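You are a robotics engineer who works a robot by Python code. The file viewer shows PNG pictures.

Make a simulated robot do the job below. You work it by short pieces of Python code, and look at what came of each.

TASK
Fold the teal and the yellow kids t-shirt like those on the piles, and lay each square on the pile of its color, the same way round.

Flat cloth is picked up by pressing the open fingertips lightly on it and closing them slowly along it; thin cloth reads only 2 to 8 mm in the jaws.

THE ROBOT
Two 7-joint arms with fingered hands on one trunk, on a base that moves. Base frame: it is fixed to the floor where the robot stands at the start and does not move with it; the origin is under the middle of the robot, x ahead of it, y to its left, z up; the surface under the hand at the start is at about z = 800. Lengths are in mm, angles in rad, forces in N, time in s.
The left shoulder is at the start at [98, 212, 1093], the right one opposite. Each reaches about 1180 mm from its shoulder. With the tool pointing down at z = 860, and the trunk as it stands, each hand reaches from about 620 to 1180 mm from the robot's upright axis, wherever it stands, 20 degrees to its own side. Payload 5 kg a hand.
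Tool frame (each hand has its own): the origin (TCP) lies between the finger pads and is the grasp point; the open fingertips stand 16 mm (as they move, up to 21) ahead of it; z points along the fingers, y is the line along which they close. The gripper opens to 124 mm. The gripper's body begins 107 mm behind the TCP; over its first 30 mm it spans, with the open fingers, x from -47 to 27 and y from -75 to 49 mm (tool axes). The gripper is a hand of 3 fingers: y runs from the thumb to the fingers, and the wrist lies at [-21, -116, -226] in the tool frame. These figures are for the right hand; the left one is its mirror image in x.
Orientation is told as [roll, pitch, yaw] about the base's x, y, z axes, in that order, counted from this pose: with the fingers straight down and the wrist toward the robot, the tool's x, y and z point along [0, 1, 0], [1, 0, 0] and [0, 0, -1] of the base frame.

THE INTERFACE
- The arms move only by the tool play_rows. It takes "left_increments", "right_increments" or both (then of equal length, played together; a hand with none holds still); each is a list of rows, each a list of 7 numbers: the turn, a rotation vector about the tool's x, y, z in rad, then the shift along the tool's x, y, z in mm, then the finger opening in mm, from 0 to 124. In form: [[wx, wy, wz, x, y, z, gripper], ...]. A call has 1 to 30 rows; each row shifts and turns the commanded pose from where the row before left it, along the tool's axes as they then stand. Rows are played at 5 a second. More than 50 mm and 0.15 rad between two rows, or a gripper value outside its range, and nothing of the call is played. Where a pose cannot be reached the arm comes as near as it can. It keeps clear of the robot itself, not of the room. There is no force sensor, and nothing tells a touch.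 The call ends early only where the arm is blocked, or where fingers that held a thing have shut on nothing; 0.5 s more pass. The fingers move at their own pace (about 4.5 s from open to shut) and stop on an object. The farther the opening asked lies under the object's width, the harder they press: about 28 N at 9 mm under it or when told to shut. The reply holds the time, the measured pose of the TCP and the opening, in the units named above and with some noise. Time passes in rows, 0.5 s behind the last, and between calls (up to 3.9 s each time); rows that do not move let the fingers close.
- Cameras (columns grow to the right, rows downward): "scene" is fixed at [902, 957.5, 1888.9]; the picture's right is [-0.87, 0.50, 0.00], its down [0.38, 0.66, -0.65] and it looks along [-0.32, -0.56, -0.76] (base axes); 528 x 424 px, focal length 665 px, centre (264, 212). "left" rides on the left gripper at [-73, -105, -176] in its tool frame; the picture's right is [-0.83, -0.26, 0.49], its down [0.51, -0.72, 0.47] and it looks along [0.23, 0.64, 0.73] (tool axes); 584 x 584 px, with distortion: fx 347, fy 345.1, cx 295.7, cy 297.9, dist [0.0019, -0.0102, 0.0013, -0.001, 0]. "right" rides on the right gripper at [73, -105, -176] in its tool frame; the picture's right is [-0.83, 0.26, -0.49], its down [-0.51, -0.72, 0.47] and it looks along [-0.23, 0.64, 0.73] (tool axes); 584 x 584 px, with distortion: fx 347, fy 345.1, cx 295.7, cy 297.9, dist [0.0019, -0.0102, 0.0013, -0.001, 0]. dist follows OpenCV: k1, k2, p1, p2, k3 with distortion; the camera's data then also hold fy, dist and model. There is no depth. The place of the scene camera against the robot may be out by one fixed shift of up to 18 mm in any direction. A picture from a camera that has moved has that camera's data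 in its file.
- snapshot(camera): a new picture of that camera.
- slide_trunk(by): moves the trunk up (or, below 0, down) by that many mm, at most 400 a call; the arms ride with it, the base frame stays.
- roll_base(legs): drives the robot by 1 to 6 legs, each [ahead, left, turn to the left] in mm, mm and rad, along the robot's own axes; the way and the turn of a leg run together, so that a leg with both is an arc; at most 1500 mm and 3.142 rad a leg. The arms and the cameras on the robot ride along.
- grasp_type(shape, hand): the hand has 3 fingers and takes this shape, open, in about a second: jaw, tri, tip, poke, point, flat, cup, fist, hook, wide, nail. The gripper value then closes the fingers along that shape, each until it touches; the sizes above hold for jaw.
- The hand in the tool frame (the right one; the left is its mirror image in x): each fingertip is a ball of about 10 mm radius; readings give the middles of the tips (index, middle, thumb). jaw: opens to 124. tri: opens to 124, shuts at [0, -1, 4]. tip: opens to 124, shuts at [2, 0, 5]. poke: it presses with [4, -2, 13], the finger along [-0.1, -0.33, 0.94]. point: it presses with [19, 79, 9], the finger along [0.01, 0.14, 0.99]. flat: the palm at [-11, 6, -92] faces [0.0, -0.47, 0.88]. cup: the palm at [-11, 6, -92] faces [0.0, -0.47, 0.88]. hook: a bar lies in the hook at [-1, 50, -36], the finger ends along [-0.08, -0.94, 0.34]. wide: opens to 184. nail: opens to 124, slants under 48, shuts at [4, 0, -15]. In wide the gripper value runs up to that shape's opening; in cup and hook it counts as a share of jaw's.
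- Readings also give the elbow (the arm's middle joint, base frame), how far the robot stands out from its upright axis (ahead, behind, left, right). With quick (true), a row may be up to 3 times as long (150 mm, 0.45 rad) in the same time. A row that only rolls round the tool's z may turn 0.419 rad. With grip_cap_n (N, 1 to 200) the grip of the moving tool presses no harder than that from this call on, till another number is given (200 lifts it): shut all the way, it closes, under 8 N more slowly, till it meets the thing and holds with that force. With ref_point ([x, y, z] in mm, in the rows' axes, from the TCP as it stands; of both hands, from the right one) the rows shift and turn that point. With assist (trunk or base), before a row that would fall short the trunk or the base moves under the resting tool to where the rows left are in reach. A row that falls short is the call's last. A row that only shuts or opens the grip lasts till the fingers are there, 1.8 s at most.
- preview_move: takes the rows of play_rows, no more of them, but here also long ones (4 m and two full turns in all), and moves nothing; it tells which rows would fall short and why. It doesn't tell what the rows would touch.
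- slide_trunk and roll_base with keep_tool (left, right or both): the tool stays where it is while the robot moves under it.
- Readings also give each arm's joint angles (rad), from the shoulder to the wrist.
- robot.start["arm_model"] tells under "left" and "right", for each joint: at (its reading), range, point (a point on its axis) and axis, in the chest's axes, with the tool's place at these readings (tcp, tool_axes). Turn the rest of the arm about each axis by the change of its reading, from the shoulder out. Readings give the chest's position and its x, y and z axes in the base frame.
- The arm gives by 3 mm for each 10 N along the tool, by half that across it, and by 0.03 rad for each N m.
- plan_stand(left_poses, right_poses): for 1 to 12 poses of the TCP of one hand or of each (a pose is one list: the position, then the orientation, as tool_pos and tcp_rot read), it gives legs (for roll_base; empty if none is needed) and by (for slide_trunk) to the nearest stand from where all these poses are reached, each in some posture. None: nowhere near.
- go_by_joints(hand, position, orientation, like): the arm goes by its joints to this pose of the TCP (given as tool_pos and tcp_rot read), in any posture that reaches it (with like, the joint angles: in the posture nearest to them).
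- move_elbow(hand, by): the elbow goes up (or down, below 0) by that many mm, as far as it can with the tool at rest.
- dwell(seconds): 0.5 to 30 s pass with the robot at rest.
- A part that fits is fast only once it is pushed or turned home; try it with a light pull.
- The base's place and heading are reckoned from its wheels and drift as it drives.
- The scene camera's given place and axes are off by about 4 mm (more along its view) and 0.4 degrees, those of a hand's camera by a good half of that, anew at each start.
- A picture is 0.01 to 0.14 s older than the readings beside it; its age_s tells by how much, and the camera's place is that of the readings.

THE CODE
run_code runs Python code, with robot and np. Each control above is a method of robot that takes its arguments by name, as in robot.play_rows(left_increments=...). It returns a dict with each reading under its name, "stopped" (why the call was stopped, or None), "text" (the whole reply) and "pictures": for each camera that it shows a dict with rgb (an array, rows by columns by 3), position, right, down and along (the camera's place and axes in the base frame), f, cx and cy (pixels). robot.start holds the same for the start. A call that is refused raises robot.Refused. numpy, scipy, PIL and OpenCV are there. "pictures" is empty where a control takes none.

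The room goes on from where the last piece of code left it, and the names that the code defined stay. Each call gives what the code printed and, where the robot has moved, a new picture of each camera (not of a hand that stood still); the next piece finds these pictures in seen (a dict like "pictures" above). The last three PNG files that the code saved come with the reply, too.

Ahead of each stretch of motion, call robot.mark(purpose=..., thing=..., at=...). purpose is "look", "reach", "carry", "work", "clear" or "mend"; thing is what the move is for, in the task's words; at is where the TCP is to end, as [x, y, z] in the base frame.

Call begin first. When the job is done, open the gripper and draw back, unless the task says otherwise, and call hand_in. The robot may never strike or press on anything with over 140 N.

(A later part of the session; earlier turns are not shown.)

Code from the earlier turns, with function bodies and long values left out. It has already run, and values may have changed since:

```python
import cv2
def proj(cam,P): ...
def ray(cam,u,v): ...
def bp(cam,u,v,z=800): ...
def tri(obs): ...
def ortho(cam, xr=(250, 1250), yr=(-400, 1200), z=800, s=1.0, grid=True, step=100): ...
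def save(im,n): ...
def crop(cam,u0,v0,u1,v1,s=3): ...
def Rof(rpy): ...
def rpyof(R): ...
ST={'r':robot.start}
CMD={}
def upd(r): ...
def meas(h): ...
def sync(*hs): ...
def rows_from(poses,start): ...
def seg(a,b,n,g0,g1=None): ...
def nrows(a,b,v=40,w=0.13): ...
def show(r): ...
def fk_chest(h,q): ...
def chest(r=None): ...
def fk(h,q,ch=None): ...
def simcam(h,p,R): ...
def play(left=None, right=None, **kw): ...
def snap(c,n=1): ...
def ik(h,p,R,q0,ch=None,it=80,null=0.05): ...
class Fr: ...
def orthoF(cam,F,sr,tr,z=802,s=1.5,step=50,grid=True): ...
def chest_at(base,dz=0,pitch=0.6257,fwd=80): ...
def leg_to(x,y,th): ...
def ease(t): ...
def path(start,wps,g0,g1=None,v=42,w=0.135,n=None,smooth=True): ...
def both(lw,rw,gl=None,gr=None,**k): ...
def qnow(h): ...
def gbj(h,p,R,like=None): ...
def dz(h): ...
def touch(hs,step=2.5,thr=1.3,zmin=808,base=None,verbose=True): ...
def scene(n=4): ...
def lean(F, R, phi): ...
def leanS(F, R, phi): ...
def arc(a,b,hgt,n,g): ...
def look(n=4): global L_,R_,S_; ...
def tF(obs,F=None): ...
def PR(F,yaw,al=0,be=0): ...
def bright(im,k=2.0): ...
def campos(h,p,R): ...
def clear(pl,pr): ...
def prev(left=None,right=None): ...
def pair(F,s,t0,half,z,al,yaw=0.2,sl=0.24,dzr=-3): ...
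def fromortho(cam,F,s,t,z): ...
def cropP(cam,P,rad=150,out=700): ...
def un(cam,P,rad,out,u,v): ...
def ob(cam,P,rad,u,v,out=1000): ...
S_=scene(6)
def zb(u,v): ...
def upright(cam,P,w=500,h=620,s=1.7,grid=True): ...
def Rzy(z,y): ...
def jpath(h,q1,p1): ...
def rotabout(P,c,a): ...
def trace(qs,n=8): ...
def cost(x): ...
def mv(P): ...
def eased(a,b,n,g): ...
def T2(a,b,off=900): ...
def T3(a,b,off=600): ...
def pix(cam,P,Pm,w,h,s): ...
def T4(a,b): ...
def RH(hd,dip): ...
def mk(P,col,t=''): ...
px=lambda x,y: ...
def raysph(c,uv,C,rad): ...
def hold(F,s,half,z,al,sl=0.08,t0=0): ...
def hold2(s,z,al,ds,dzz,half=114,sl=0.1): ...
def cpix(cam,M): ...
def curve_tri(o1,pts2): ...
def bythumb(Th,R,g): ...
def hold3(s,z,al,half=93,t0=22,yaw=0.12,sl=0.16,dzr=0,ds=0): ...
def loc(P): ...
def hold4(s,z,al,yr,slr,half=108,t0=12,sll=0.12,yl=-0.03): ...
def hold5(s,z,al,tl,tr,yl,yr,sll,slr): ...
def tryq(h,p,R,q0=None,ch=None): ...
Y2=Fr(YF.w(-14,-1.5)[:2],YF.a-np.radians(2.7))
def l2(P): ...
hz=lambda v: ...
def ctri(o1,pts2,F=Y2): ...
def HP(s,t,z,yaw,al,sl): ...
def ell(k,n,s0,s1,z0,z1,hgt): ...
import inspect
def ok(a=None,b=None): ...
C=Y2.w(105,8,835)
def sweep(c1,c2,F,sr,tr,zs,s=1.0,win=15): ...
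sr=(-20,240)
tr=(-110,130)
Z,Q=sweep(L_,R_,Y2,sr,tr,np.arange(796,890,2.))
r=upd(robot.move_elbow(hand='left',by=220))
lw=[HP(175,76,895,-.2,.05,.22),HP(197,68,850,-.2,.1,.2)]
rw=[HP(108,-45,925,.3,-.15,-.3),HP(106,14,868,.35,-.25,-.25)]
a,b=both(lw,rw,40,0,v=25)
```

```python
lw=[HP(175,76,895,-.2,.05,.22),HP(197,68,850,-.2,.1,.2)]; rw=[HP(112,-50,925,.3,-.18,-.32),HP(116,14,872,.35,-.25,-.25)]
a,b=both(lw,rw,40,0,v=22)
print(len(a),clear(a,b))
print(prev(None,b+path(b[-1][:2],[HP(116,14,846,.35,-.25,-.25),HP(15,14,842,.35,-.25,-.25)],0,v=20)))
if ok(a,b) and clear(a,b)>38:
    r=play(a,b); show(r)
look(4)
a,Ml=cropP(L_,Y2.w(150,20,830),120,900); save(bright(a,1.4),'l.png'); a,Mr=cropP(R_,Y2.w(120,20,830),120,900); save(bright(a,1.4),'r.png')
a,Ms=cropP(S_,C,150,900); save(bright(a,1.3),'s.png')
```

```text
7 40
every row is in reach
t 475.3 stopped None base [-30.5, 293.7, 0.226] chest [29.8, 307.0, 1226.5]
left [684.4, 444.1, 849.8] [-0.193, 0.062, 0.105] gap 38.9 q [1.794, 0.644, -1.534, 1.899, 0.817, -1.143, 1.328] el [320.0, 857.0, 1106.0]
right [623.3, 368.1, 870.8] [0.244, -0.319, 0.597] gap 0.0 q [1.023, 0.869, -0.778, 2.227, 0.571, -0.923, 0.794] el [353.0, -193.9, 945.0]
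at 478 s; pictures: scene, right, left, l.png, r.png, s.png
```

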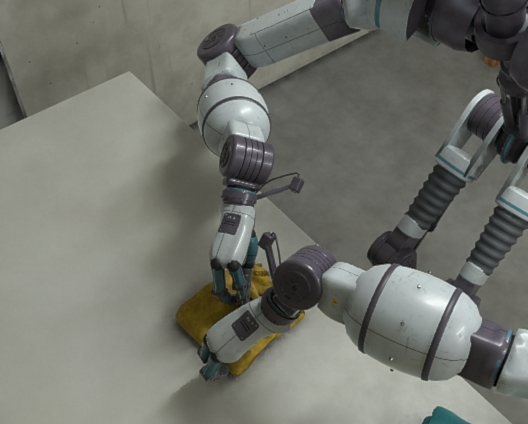

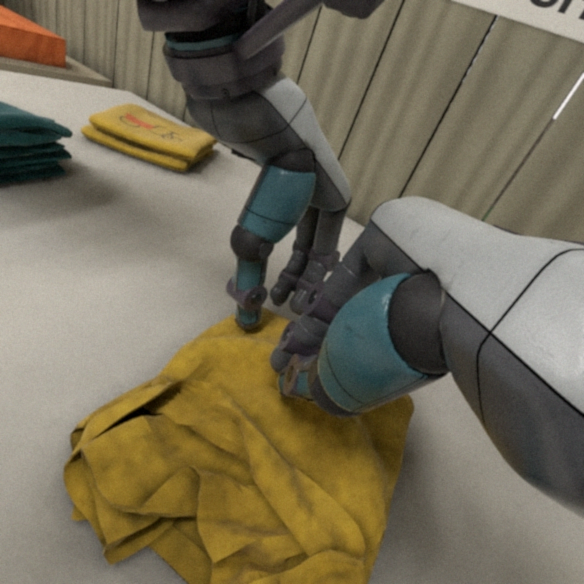

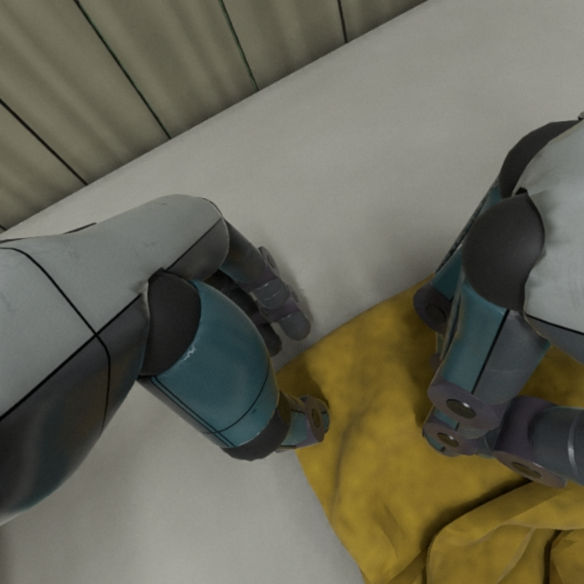

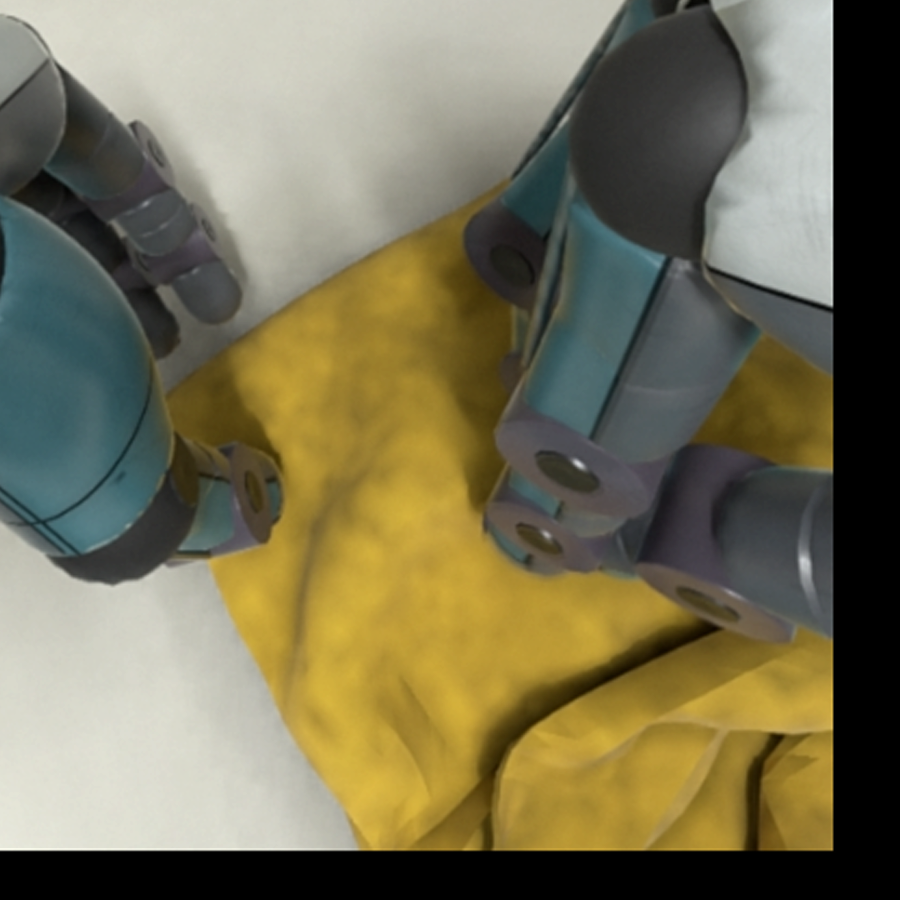

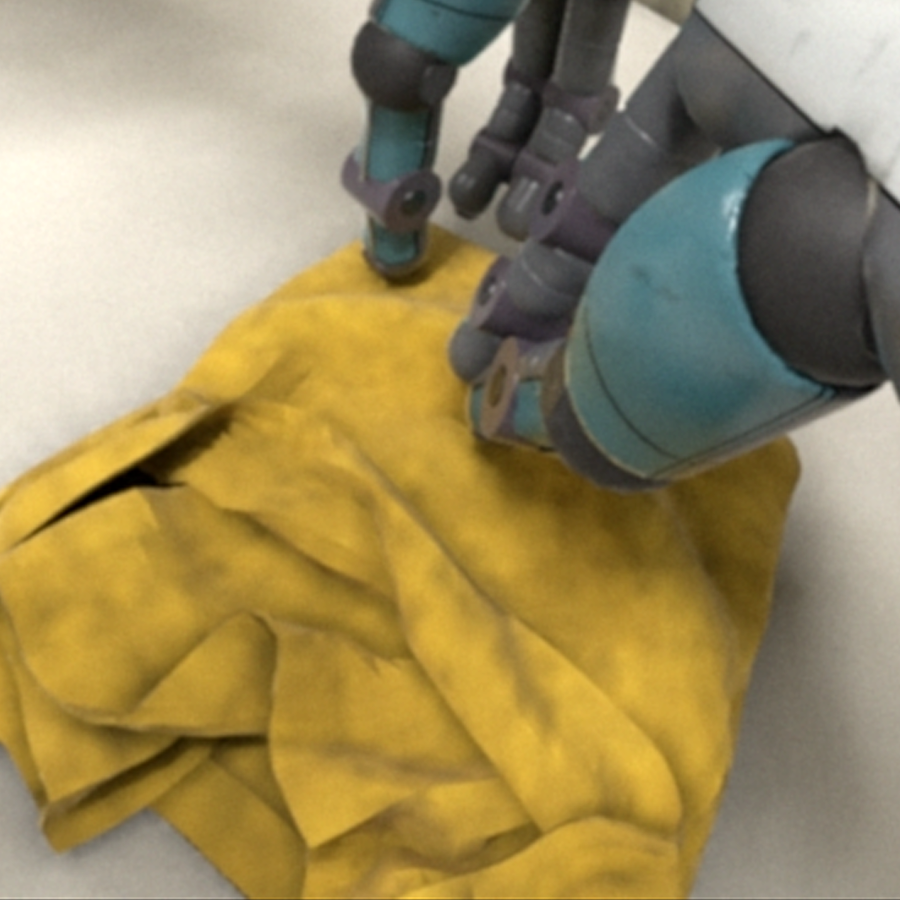

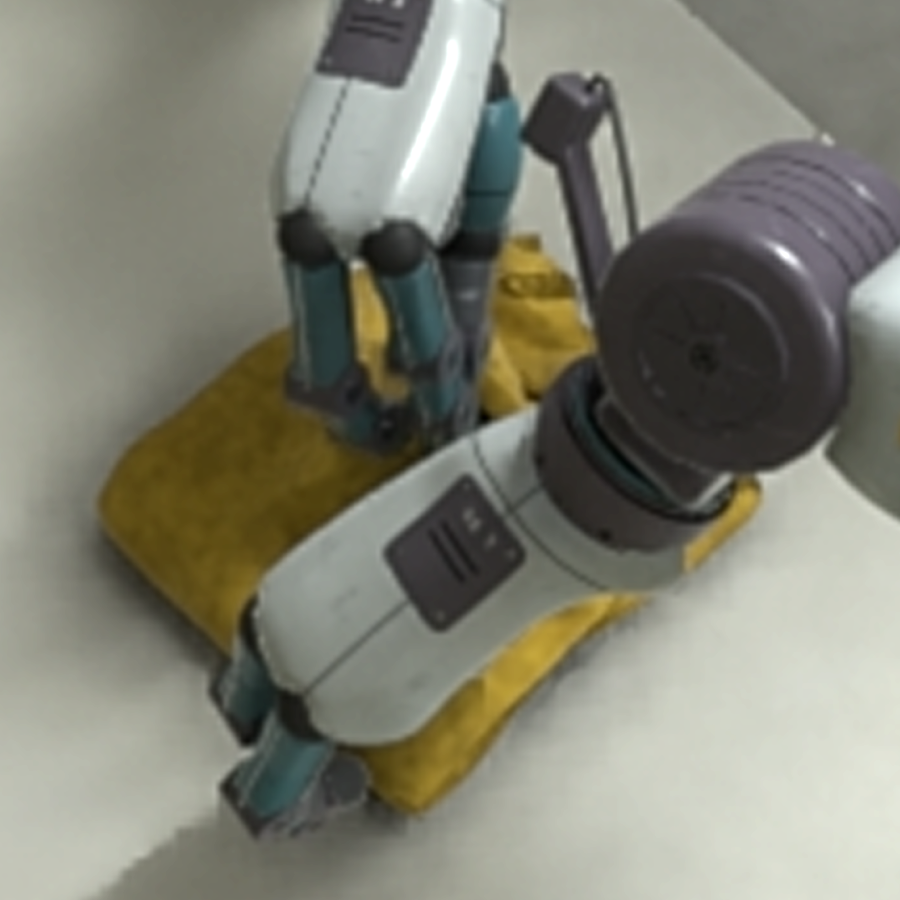

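```python
lw=[HP(198,68,830,-.2,.1,.2)]; rw=[HP(116,14,843,.35,-.22,-.25)]
a,b=both(lw,rw,n=5)
robot.mark(purpose='work',thing='yellow kids t-shirt',at=[float(x) for x in rw[-1][0]])
if ok(a,b):
    r=play(a,b); show(r); print(dz('left'),dz('right'),clear(a,b))
look(4)
a,Ml=cropP(L_,Y2.w(150,20,830),120,900); save(bright(a,1.4),'l.png'); a,Mr=cropP(R_,Y2.w(120,20,830),120,900); save(bright(a,1.4),'r.png')
```

```text
t 479.5 stopped None base [-30.6, 293.7, 0.226] chest [30.0, 307.0, 1227.2]
left [684.5, 444.4, 830.2] [-0.193, 0.062, 0.105] gap 38.9 q [1.775, 0.641, -1.553, 1.883, 0.789, -1.117, 1.335] el [318.0, 855.1, 1098.8]
right [623.4, 367.8, 841.8] [0.243, -0.297, 0.608] gap 0.0 q [0.998, 0.86, -0.798, 2.189, 0.565, -0.894, 0.77] el [347.9, -191.9, 938.2]
0.20000000000004547 -1.2000000000000455 41
at 480 s; pictures: scene, right, left, l.png, r.png
```

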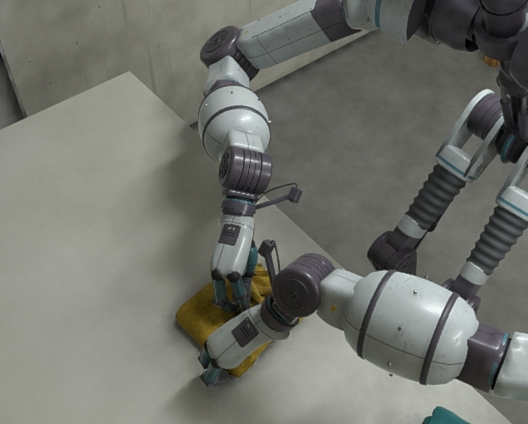

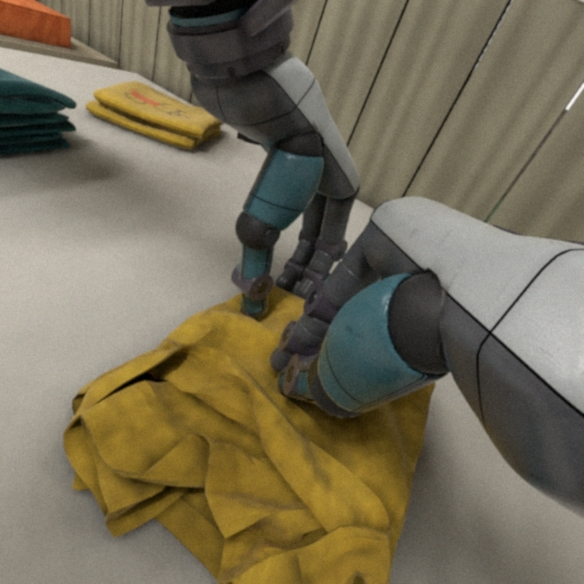

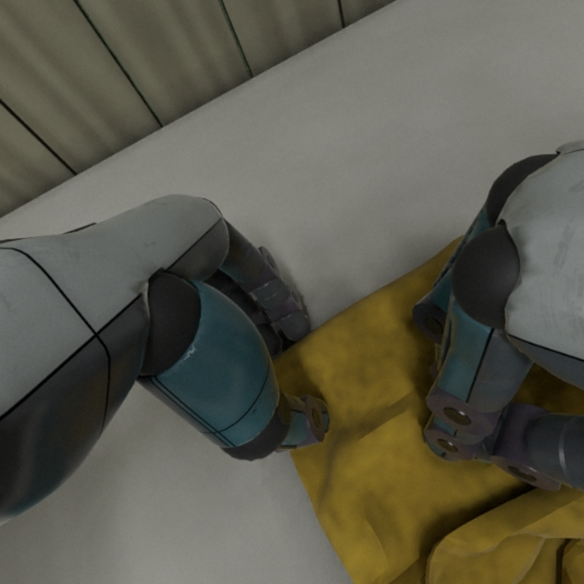

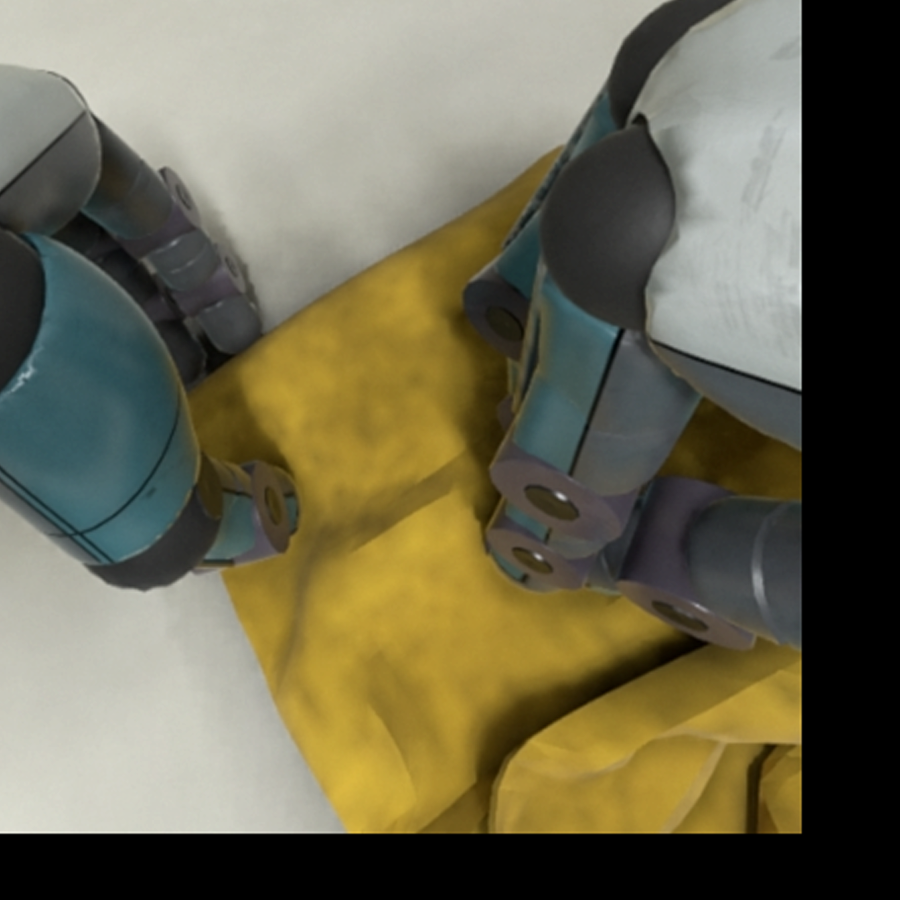

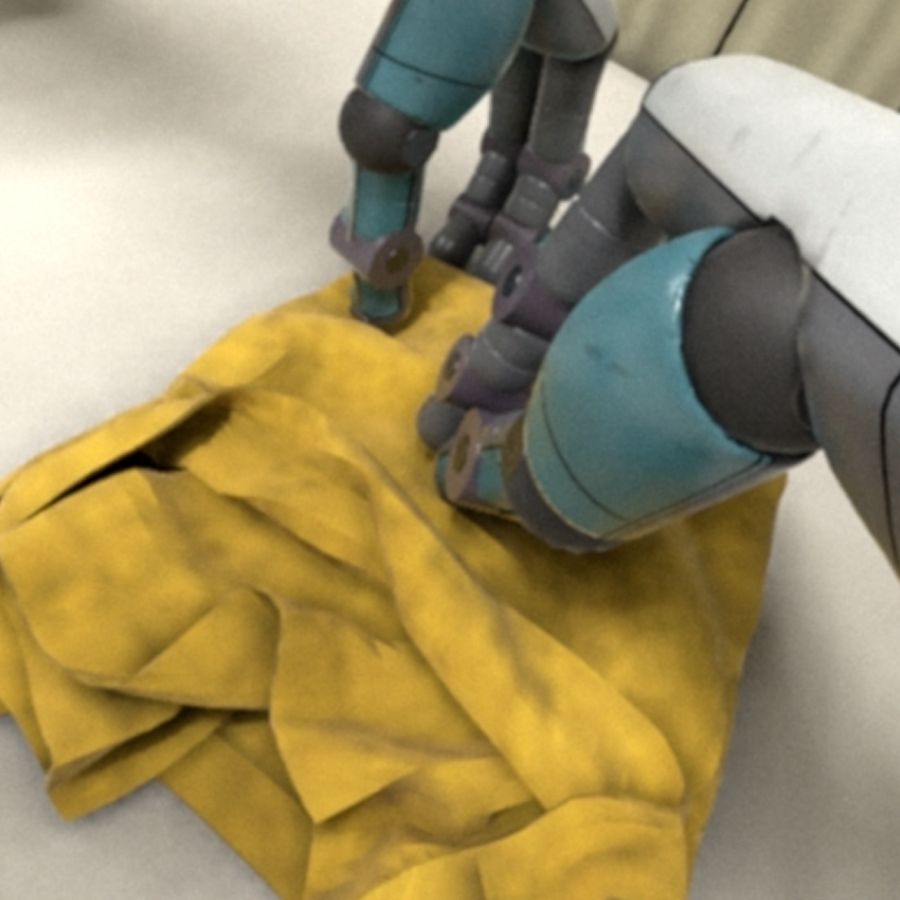

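```python
a=seg(CMD['left'],HP(198,68,827,-.2,.1,.2),2,40)
b=seg(CMD['right'],HP(113,14,840,.35,-.22,-.25),2,0); b+=seg(b[-1][:2],HP(62,14,839,.35,-.22,-.25),7,0)
robot.mark(purpose='work',thing='yellow kids t-shirt',at=[float(x) for x in b[-1][0]])
if ok(a,b):
    r=play(a,b); show(r); print(dz('left'),dz('right'),clear(a,b))
look(4)
a,Ml=cropP(L_,Y2.w(130,20,830),120,900); save(bright(a,1.4),'l.png'); a,Mr=cropP(R_,Y2.w(80,20,830),120,900); save(bright(a,1.4),'r.png')
a,Ms=cropP(S_,C,150,900); save(bright(a,1.3),'s.png')
```

```text
t 482.1 stopped None base [-30.5, 293.7, 0.226] chest [29.8, 306.9, 1226.2]
left [684.3, 444.3, 828.7] [-0.192, 0.062, 0.105] gap 40.3 q [1.775, 0.641, -1.552, 1.881, 0.789, -1.119, 1.335] el [318.9, 854.9, 1097.1]
right [571.7, 352.0, 839.4] [0.243, -0.298, 0.606] gap 0.0 q [0.909, 0.922, -0.784, 2.309, 0.485, -0.902, 0.843] el [319.1, -218.9, 941.8]
1.7000000000000455 0.39999999999997726 43
at 482 s; pictures: scene, right, l.png, r.png, s.png
```

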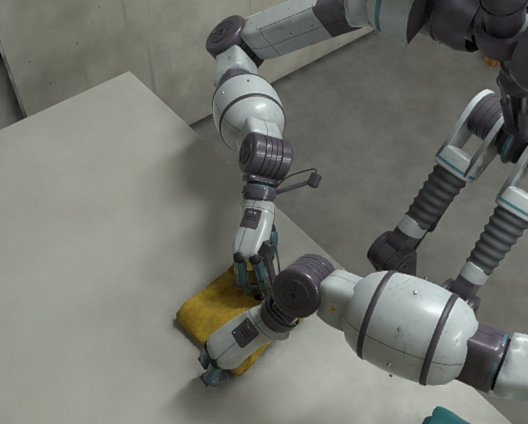

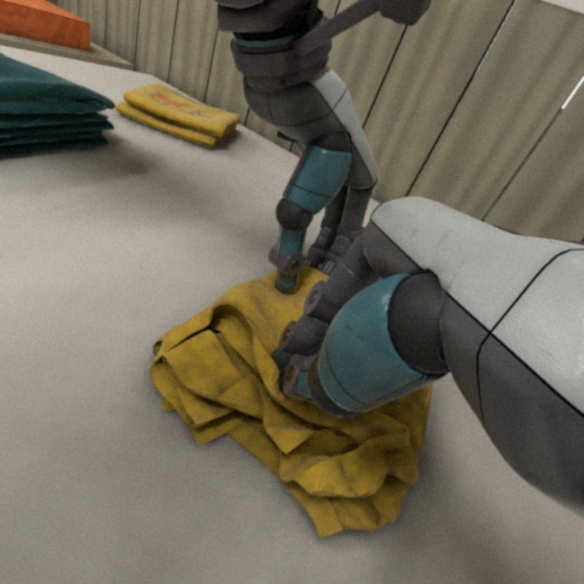

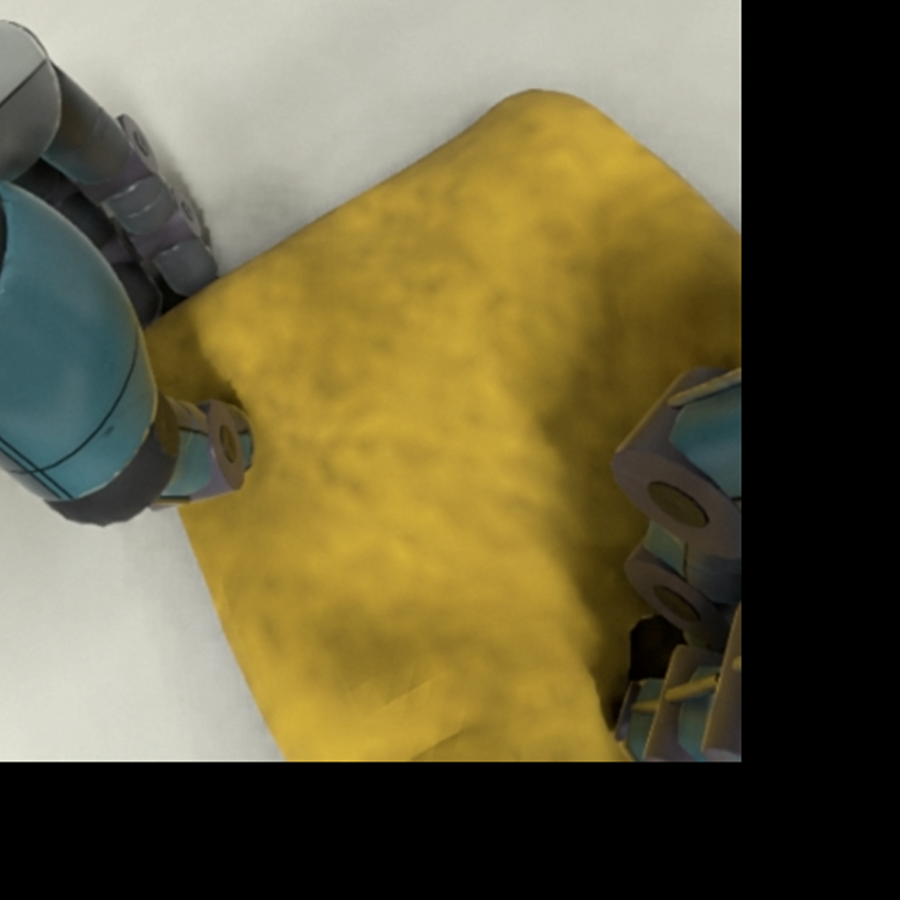

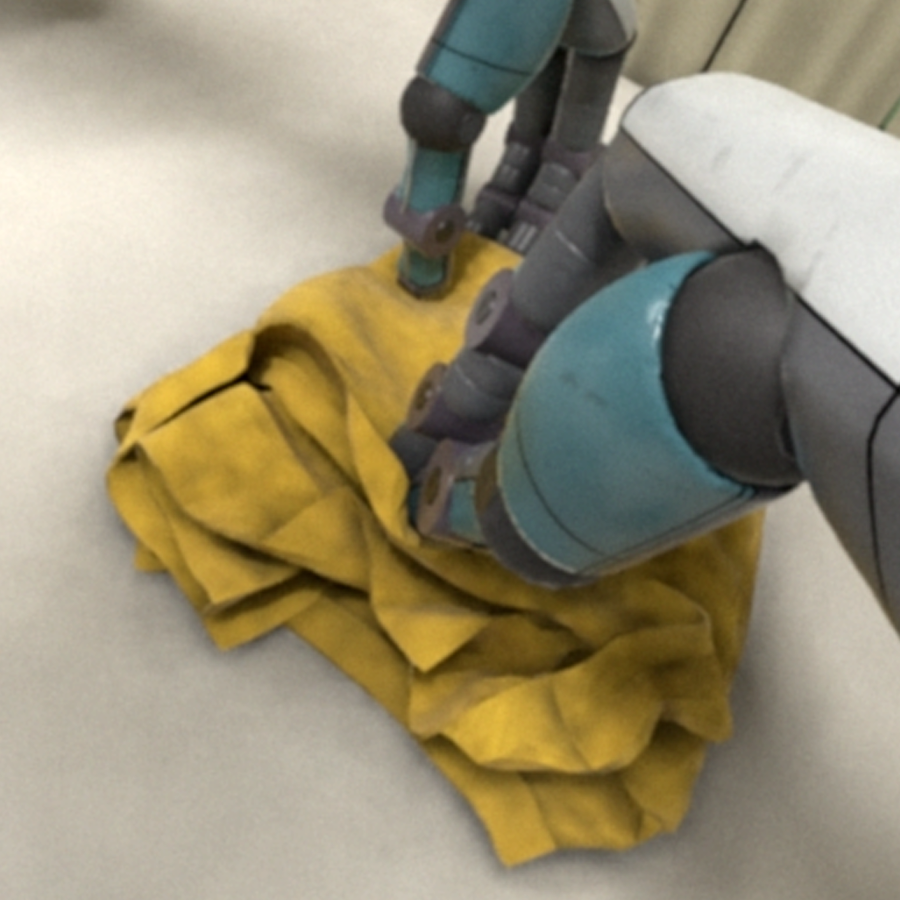

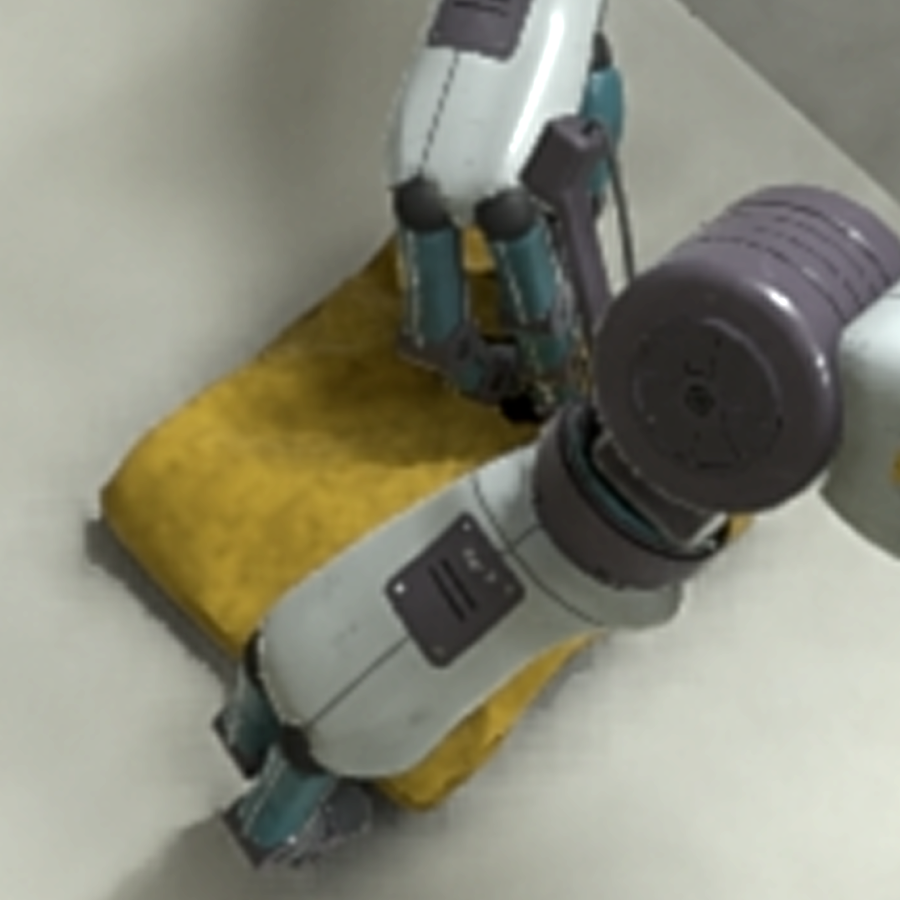

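```python
b=seg(CMD['right'],HP(14,14,839,.35,-.22,-.25),6,0)
b+=path(b[-1][:2],[HP(4,12,850,.35,-.22,-.25),HP(20,-5,885,.33,-.2,-.27),HP(85,-55,925,.28,-.1,-.28)],0,25,v=22)
robot.mark(purpose='work',thing='yellow kids t-shirt',at=[float(x) for x in b[5][0]])
print(clear([(*CMD['left'],40)],b))
if ok(None,b):
    r=play(None,b); show(r)
look(6)
a,Mr=cropP(R_,Y2.w(100,10,830),135,900); save(bright(a,1.4),'r.png')
save(np.hstack([bright(orthoF(c,Y2,sr,tr,830,2.2),1.4) for c in (L_,R_)]),'o.png')
```

```text
50
t 485.3 stopped None base [-30.5, 293.7, 0.226] chest [29.6, 306.8, 1226.6]
left [684.3, 444.2, 828.9] [-0.192, 0.065, 0.105] gap 39.6 q [1.773, 0.639, -1.552, 1.881, 0.791, -1.119, 1.333] el [318.9, 854.9, 1097.1]
right [616.2, 292.9, 925.5] [0.272, -0.173, 0.564] gap 24.8 q [1.094, 1.038, -0.691, 2.278, 0.895, -1.026, 0.77] el [349.9, -246.7, 1013.8]
at 486 s; pictures: scene, right, r.png, o.png
```

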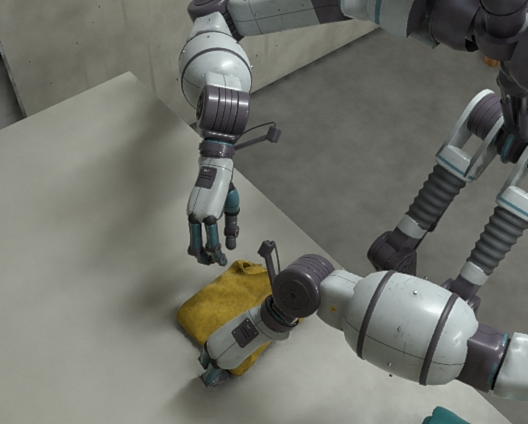

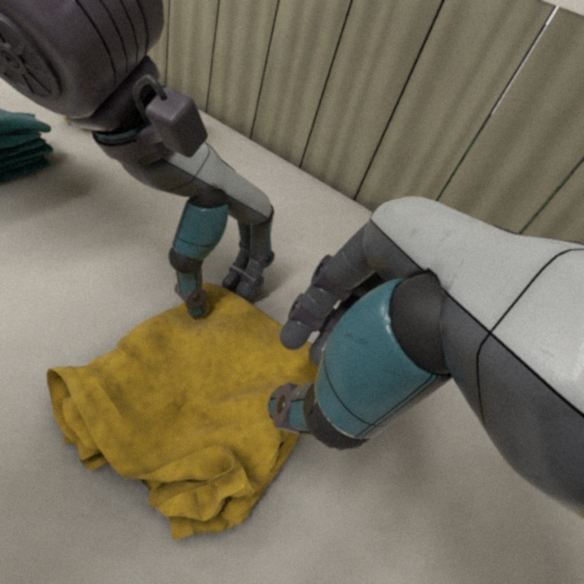

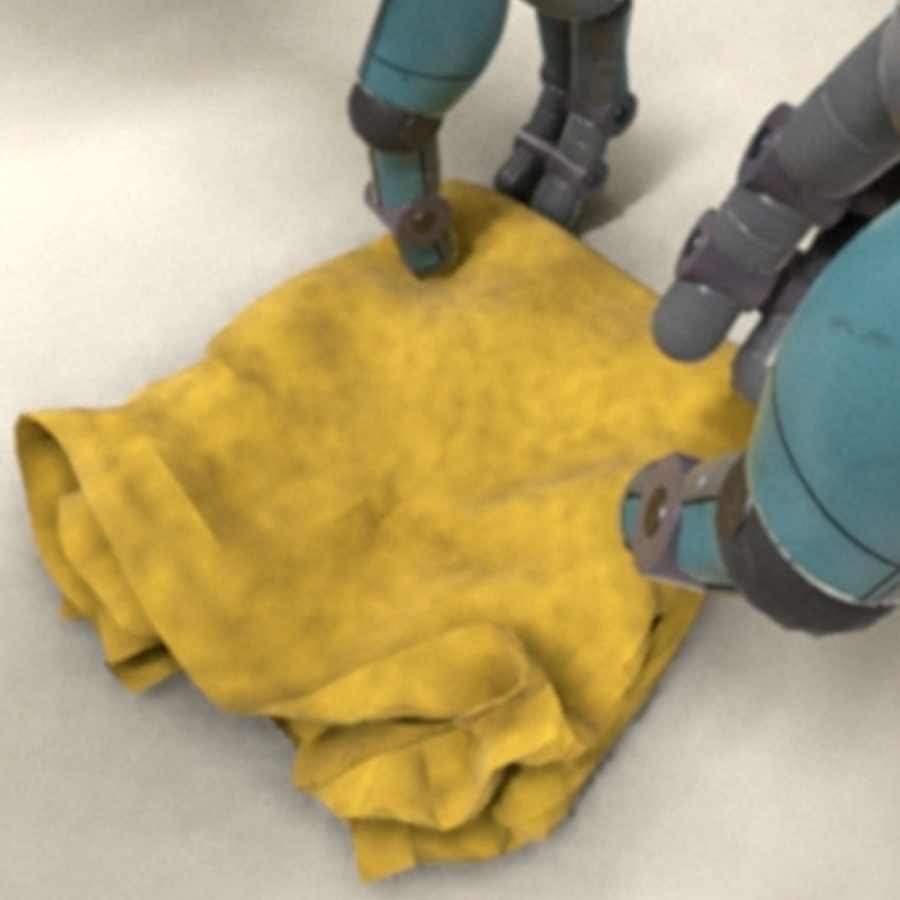

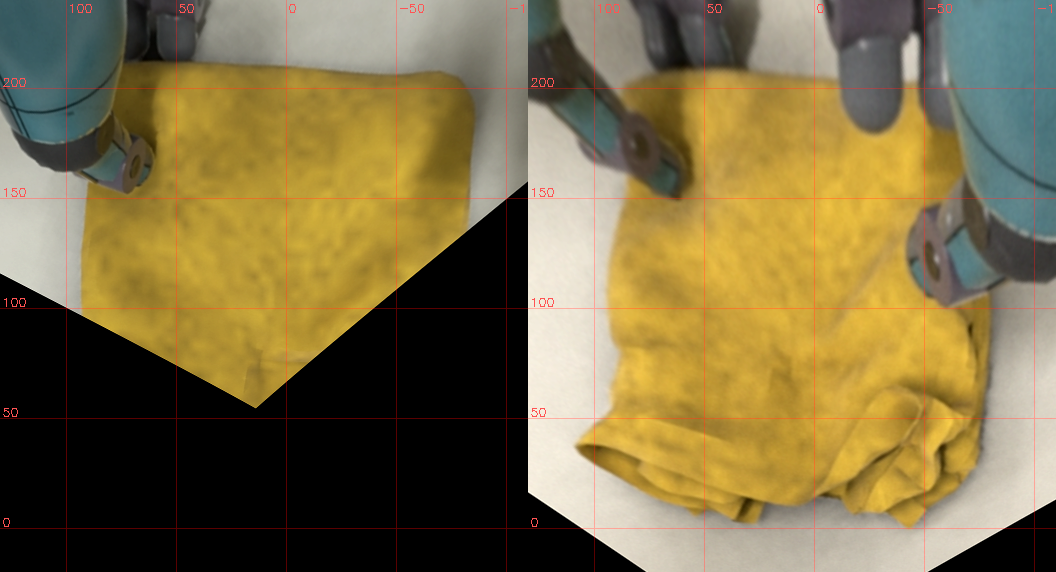

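```python
b=path(CMD['right'],[HP(90,-43,870,.33,-.2,-.22),HP(86,-41,840,.33,-.22,-.2)],25,0,v=13)
b+=seg(b[-1][:2],HP(10,-41,838,.33,-.22,-.2),10,0)
b+=path(b[-1][:2],[HP(0,-42,850,.33,-.22,-.2),HP(20,-48,885,.3,-.17,-.24),HP(90,-60,925,.25,-.05,-.26)],0,30,v=22)
robot.mark(purpose='work',thing='yellow kids t-shirt',at=[float(x) for x in Y2.w(10,-41,838)])
print(len(b),clear([(*CMD['left'],40)],b))
if ok(None,b):
    r=play(None,b); show(r)
look(6)
a,Mr=cropP(R_,Y2.w(100,10,830),135,900); save(bright(a,1.4),'r.png')
save(np.hstack([bright(orthoF(c,Y2,sr,tr,830,2.2),1.4) for c in (L_,R_)]),'o.png')
```

```text
24 67
t 490.8 stopped None base [-30.5, 293.7, 0.226] chest [29.8, 306.9, 1225.4]
left [684.3, 444.1, 828.2] [-0.192, 0.059, 0.105] gap 40.7 q [1.775, 0.641, -1.552, 1.885, 0.784, -1.119, 1.337] el [318.2, 854.9, 1096.1]
right [622.3, 290.1, 925.9] [0.251, -0.108, 0.546] gap 27.8 q [1.138, 1.005, -0.693, 2.255, 0.929, -1.127, 0.763] el [364.2, -235.1, 1010.2]
at 491 s; pictures: scene, right, r.png, o.png
```

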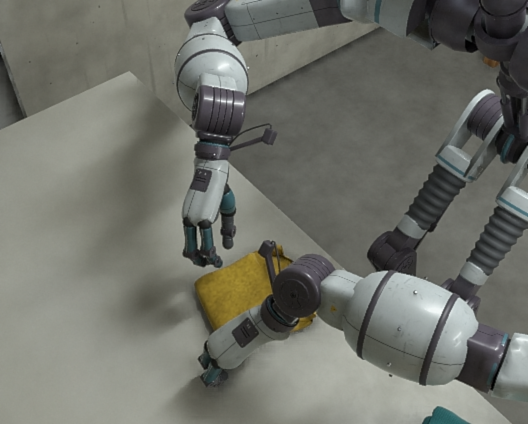

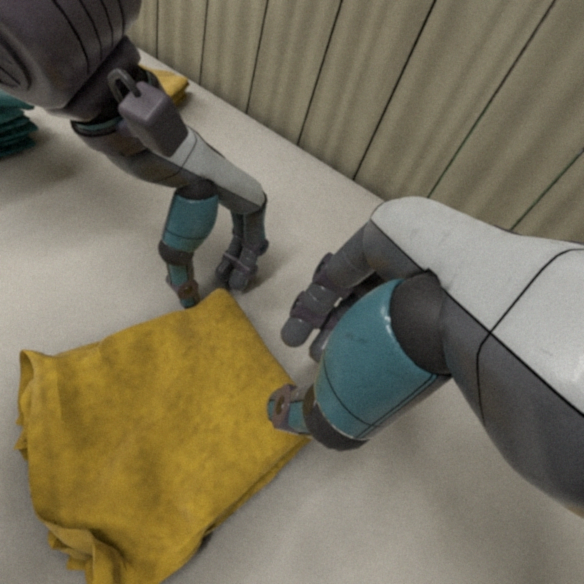

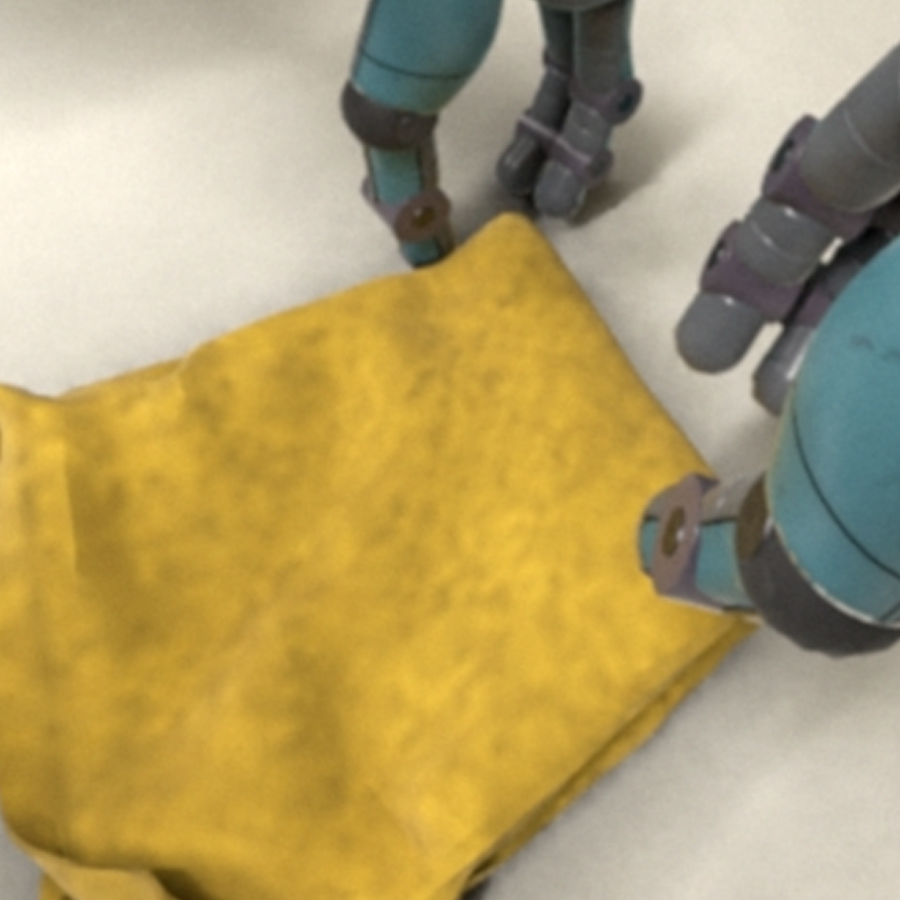

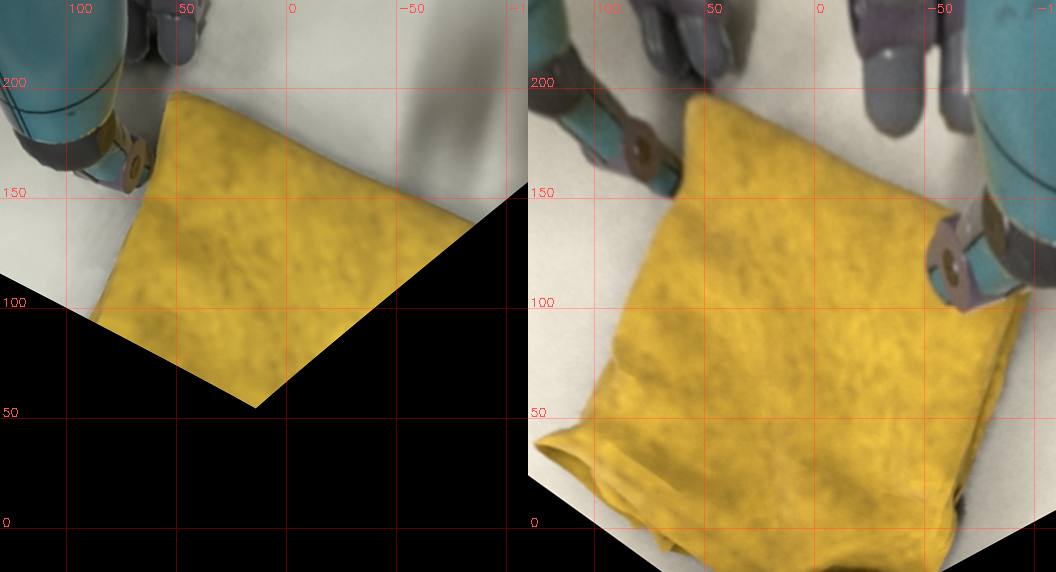

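```python
sr2=(-110,230);tr2=(-150,170)
save(np.hstack([bright(orthoF(c,Y2,sr2,tr2,822,2.2),1.3) for c in (S_,R_)]),'o.png')
a,Ms=cropP(S_,Y2.w(60,0,820),170,900); save(bright(a,1.3),'s.png')
a=cv2.resize(np.ascontiguousarray(R_['rgb'][270:584,0:330]),None,fx=3,fy=3,interpolation=cv2.INTER_CUBIC); save(bright(a,1.4),'r.png')
```

```text
at 491 s; pictures: o.png, s.png, r.png
```

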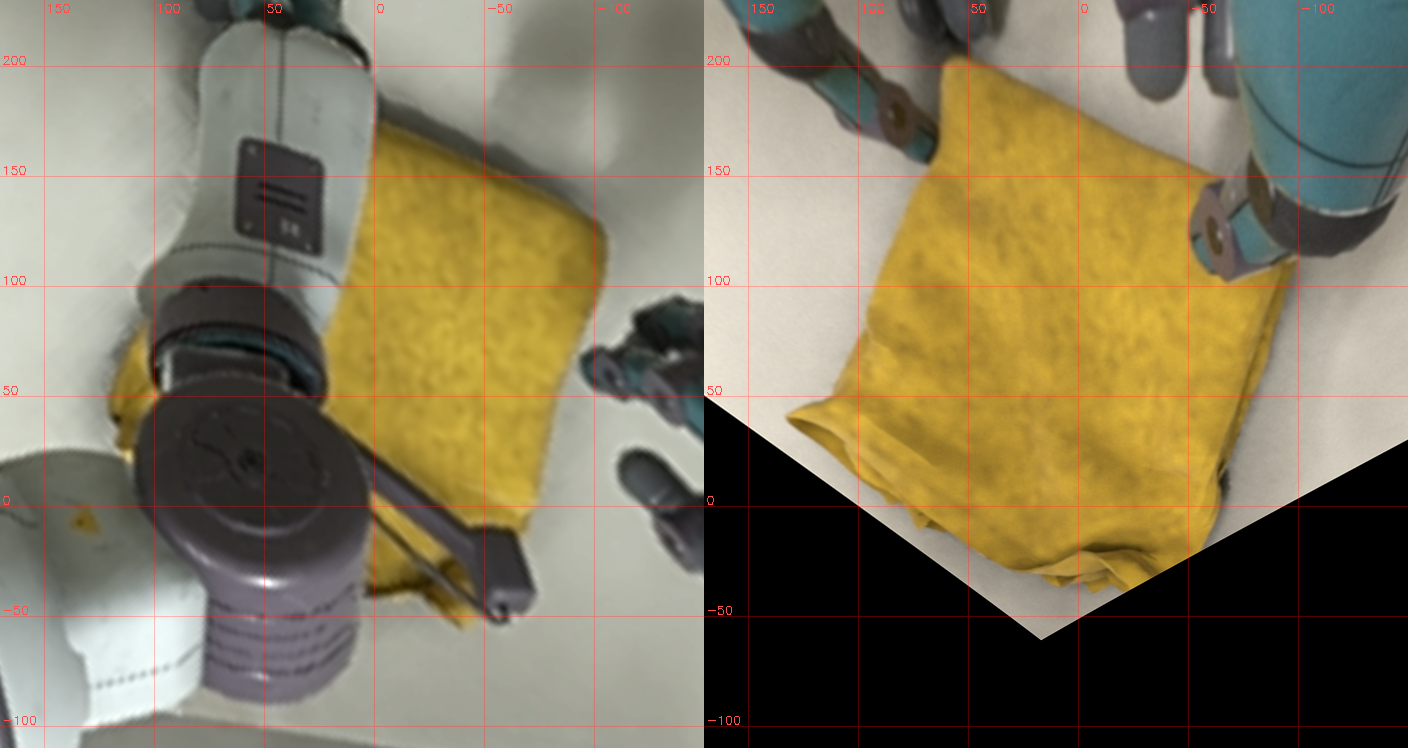

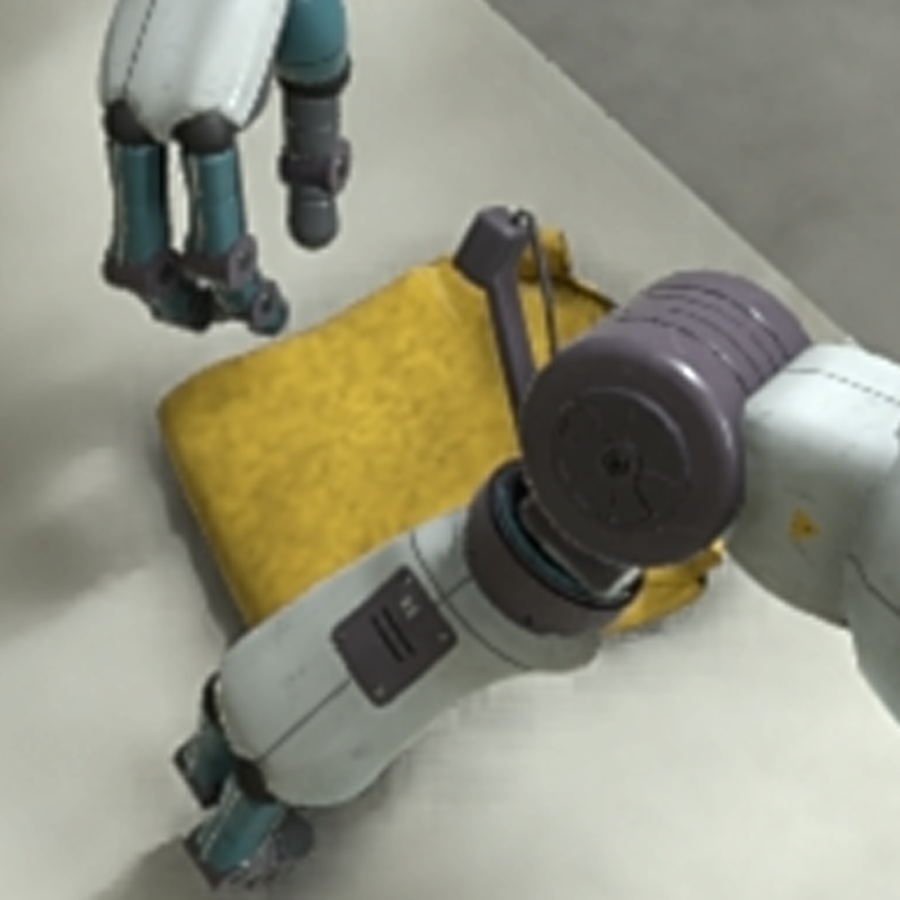

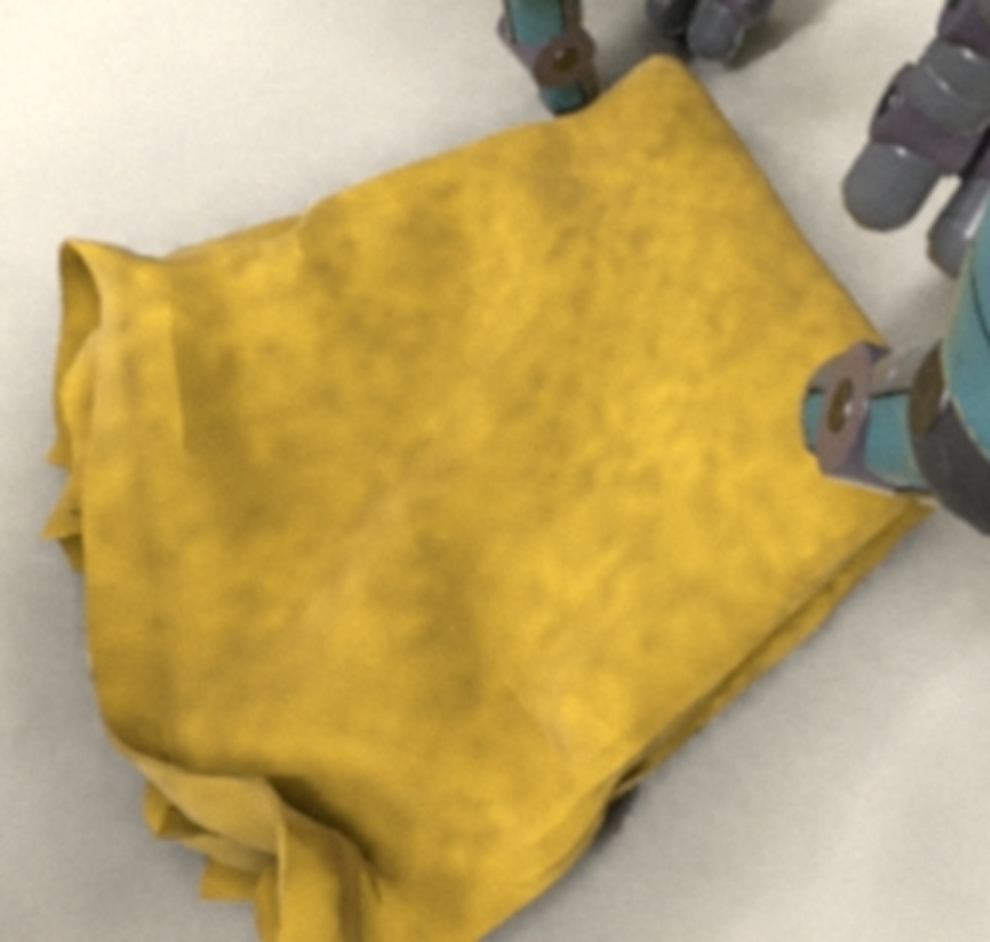

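```python
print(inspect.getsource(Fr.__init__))
o=Y2.w(166,-22.5,0)[:2]
Y3=Fr(o,np.radians(18.3-24.3)) 
print(Y3.o,Y3.u,Y2.u)
def H3(s,t,z,yaw,al,sl): return (Y3.w(s,t,z),lean(Y3,PR(Y3,yaw,al),sl))
def l3(P): return np.r_[Y3.l(P),P[2]].round(1)
lw=[HP(199,70,858,-.2,.1,.2),H3(-12,72,866,-.1,.08,.22),H3(-15,62,855,-.18,.06,.22)]
rw=[H3(-35,-62,900,.3,.0,-.26),H3(-15,-57,852,.2,.06,-.22)]
a,b=both(lw,rw,42,42,v=14)
print(len(a),clear(a,b),prev(a,b))
save(np.hstack([bright(orthoF(c,Y3,(-230,40),(-130,130),822,2.2),1.3) for c in (S_,L_,R_)]),'o.png')
```

```text
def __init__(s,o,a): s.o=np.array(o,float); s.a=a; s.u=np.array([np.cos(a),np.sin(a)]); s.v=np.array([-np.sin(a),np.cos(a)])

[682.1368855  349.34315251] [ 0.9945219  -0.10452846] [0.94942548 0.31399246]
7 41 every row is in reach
at 491 s; pictures: scene, o.png
```

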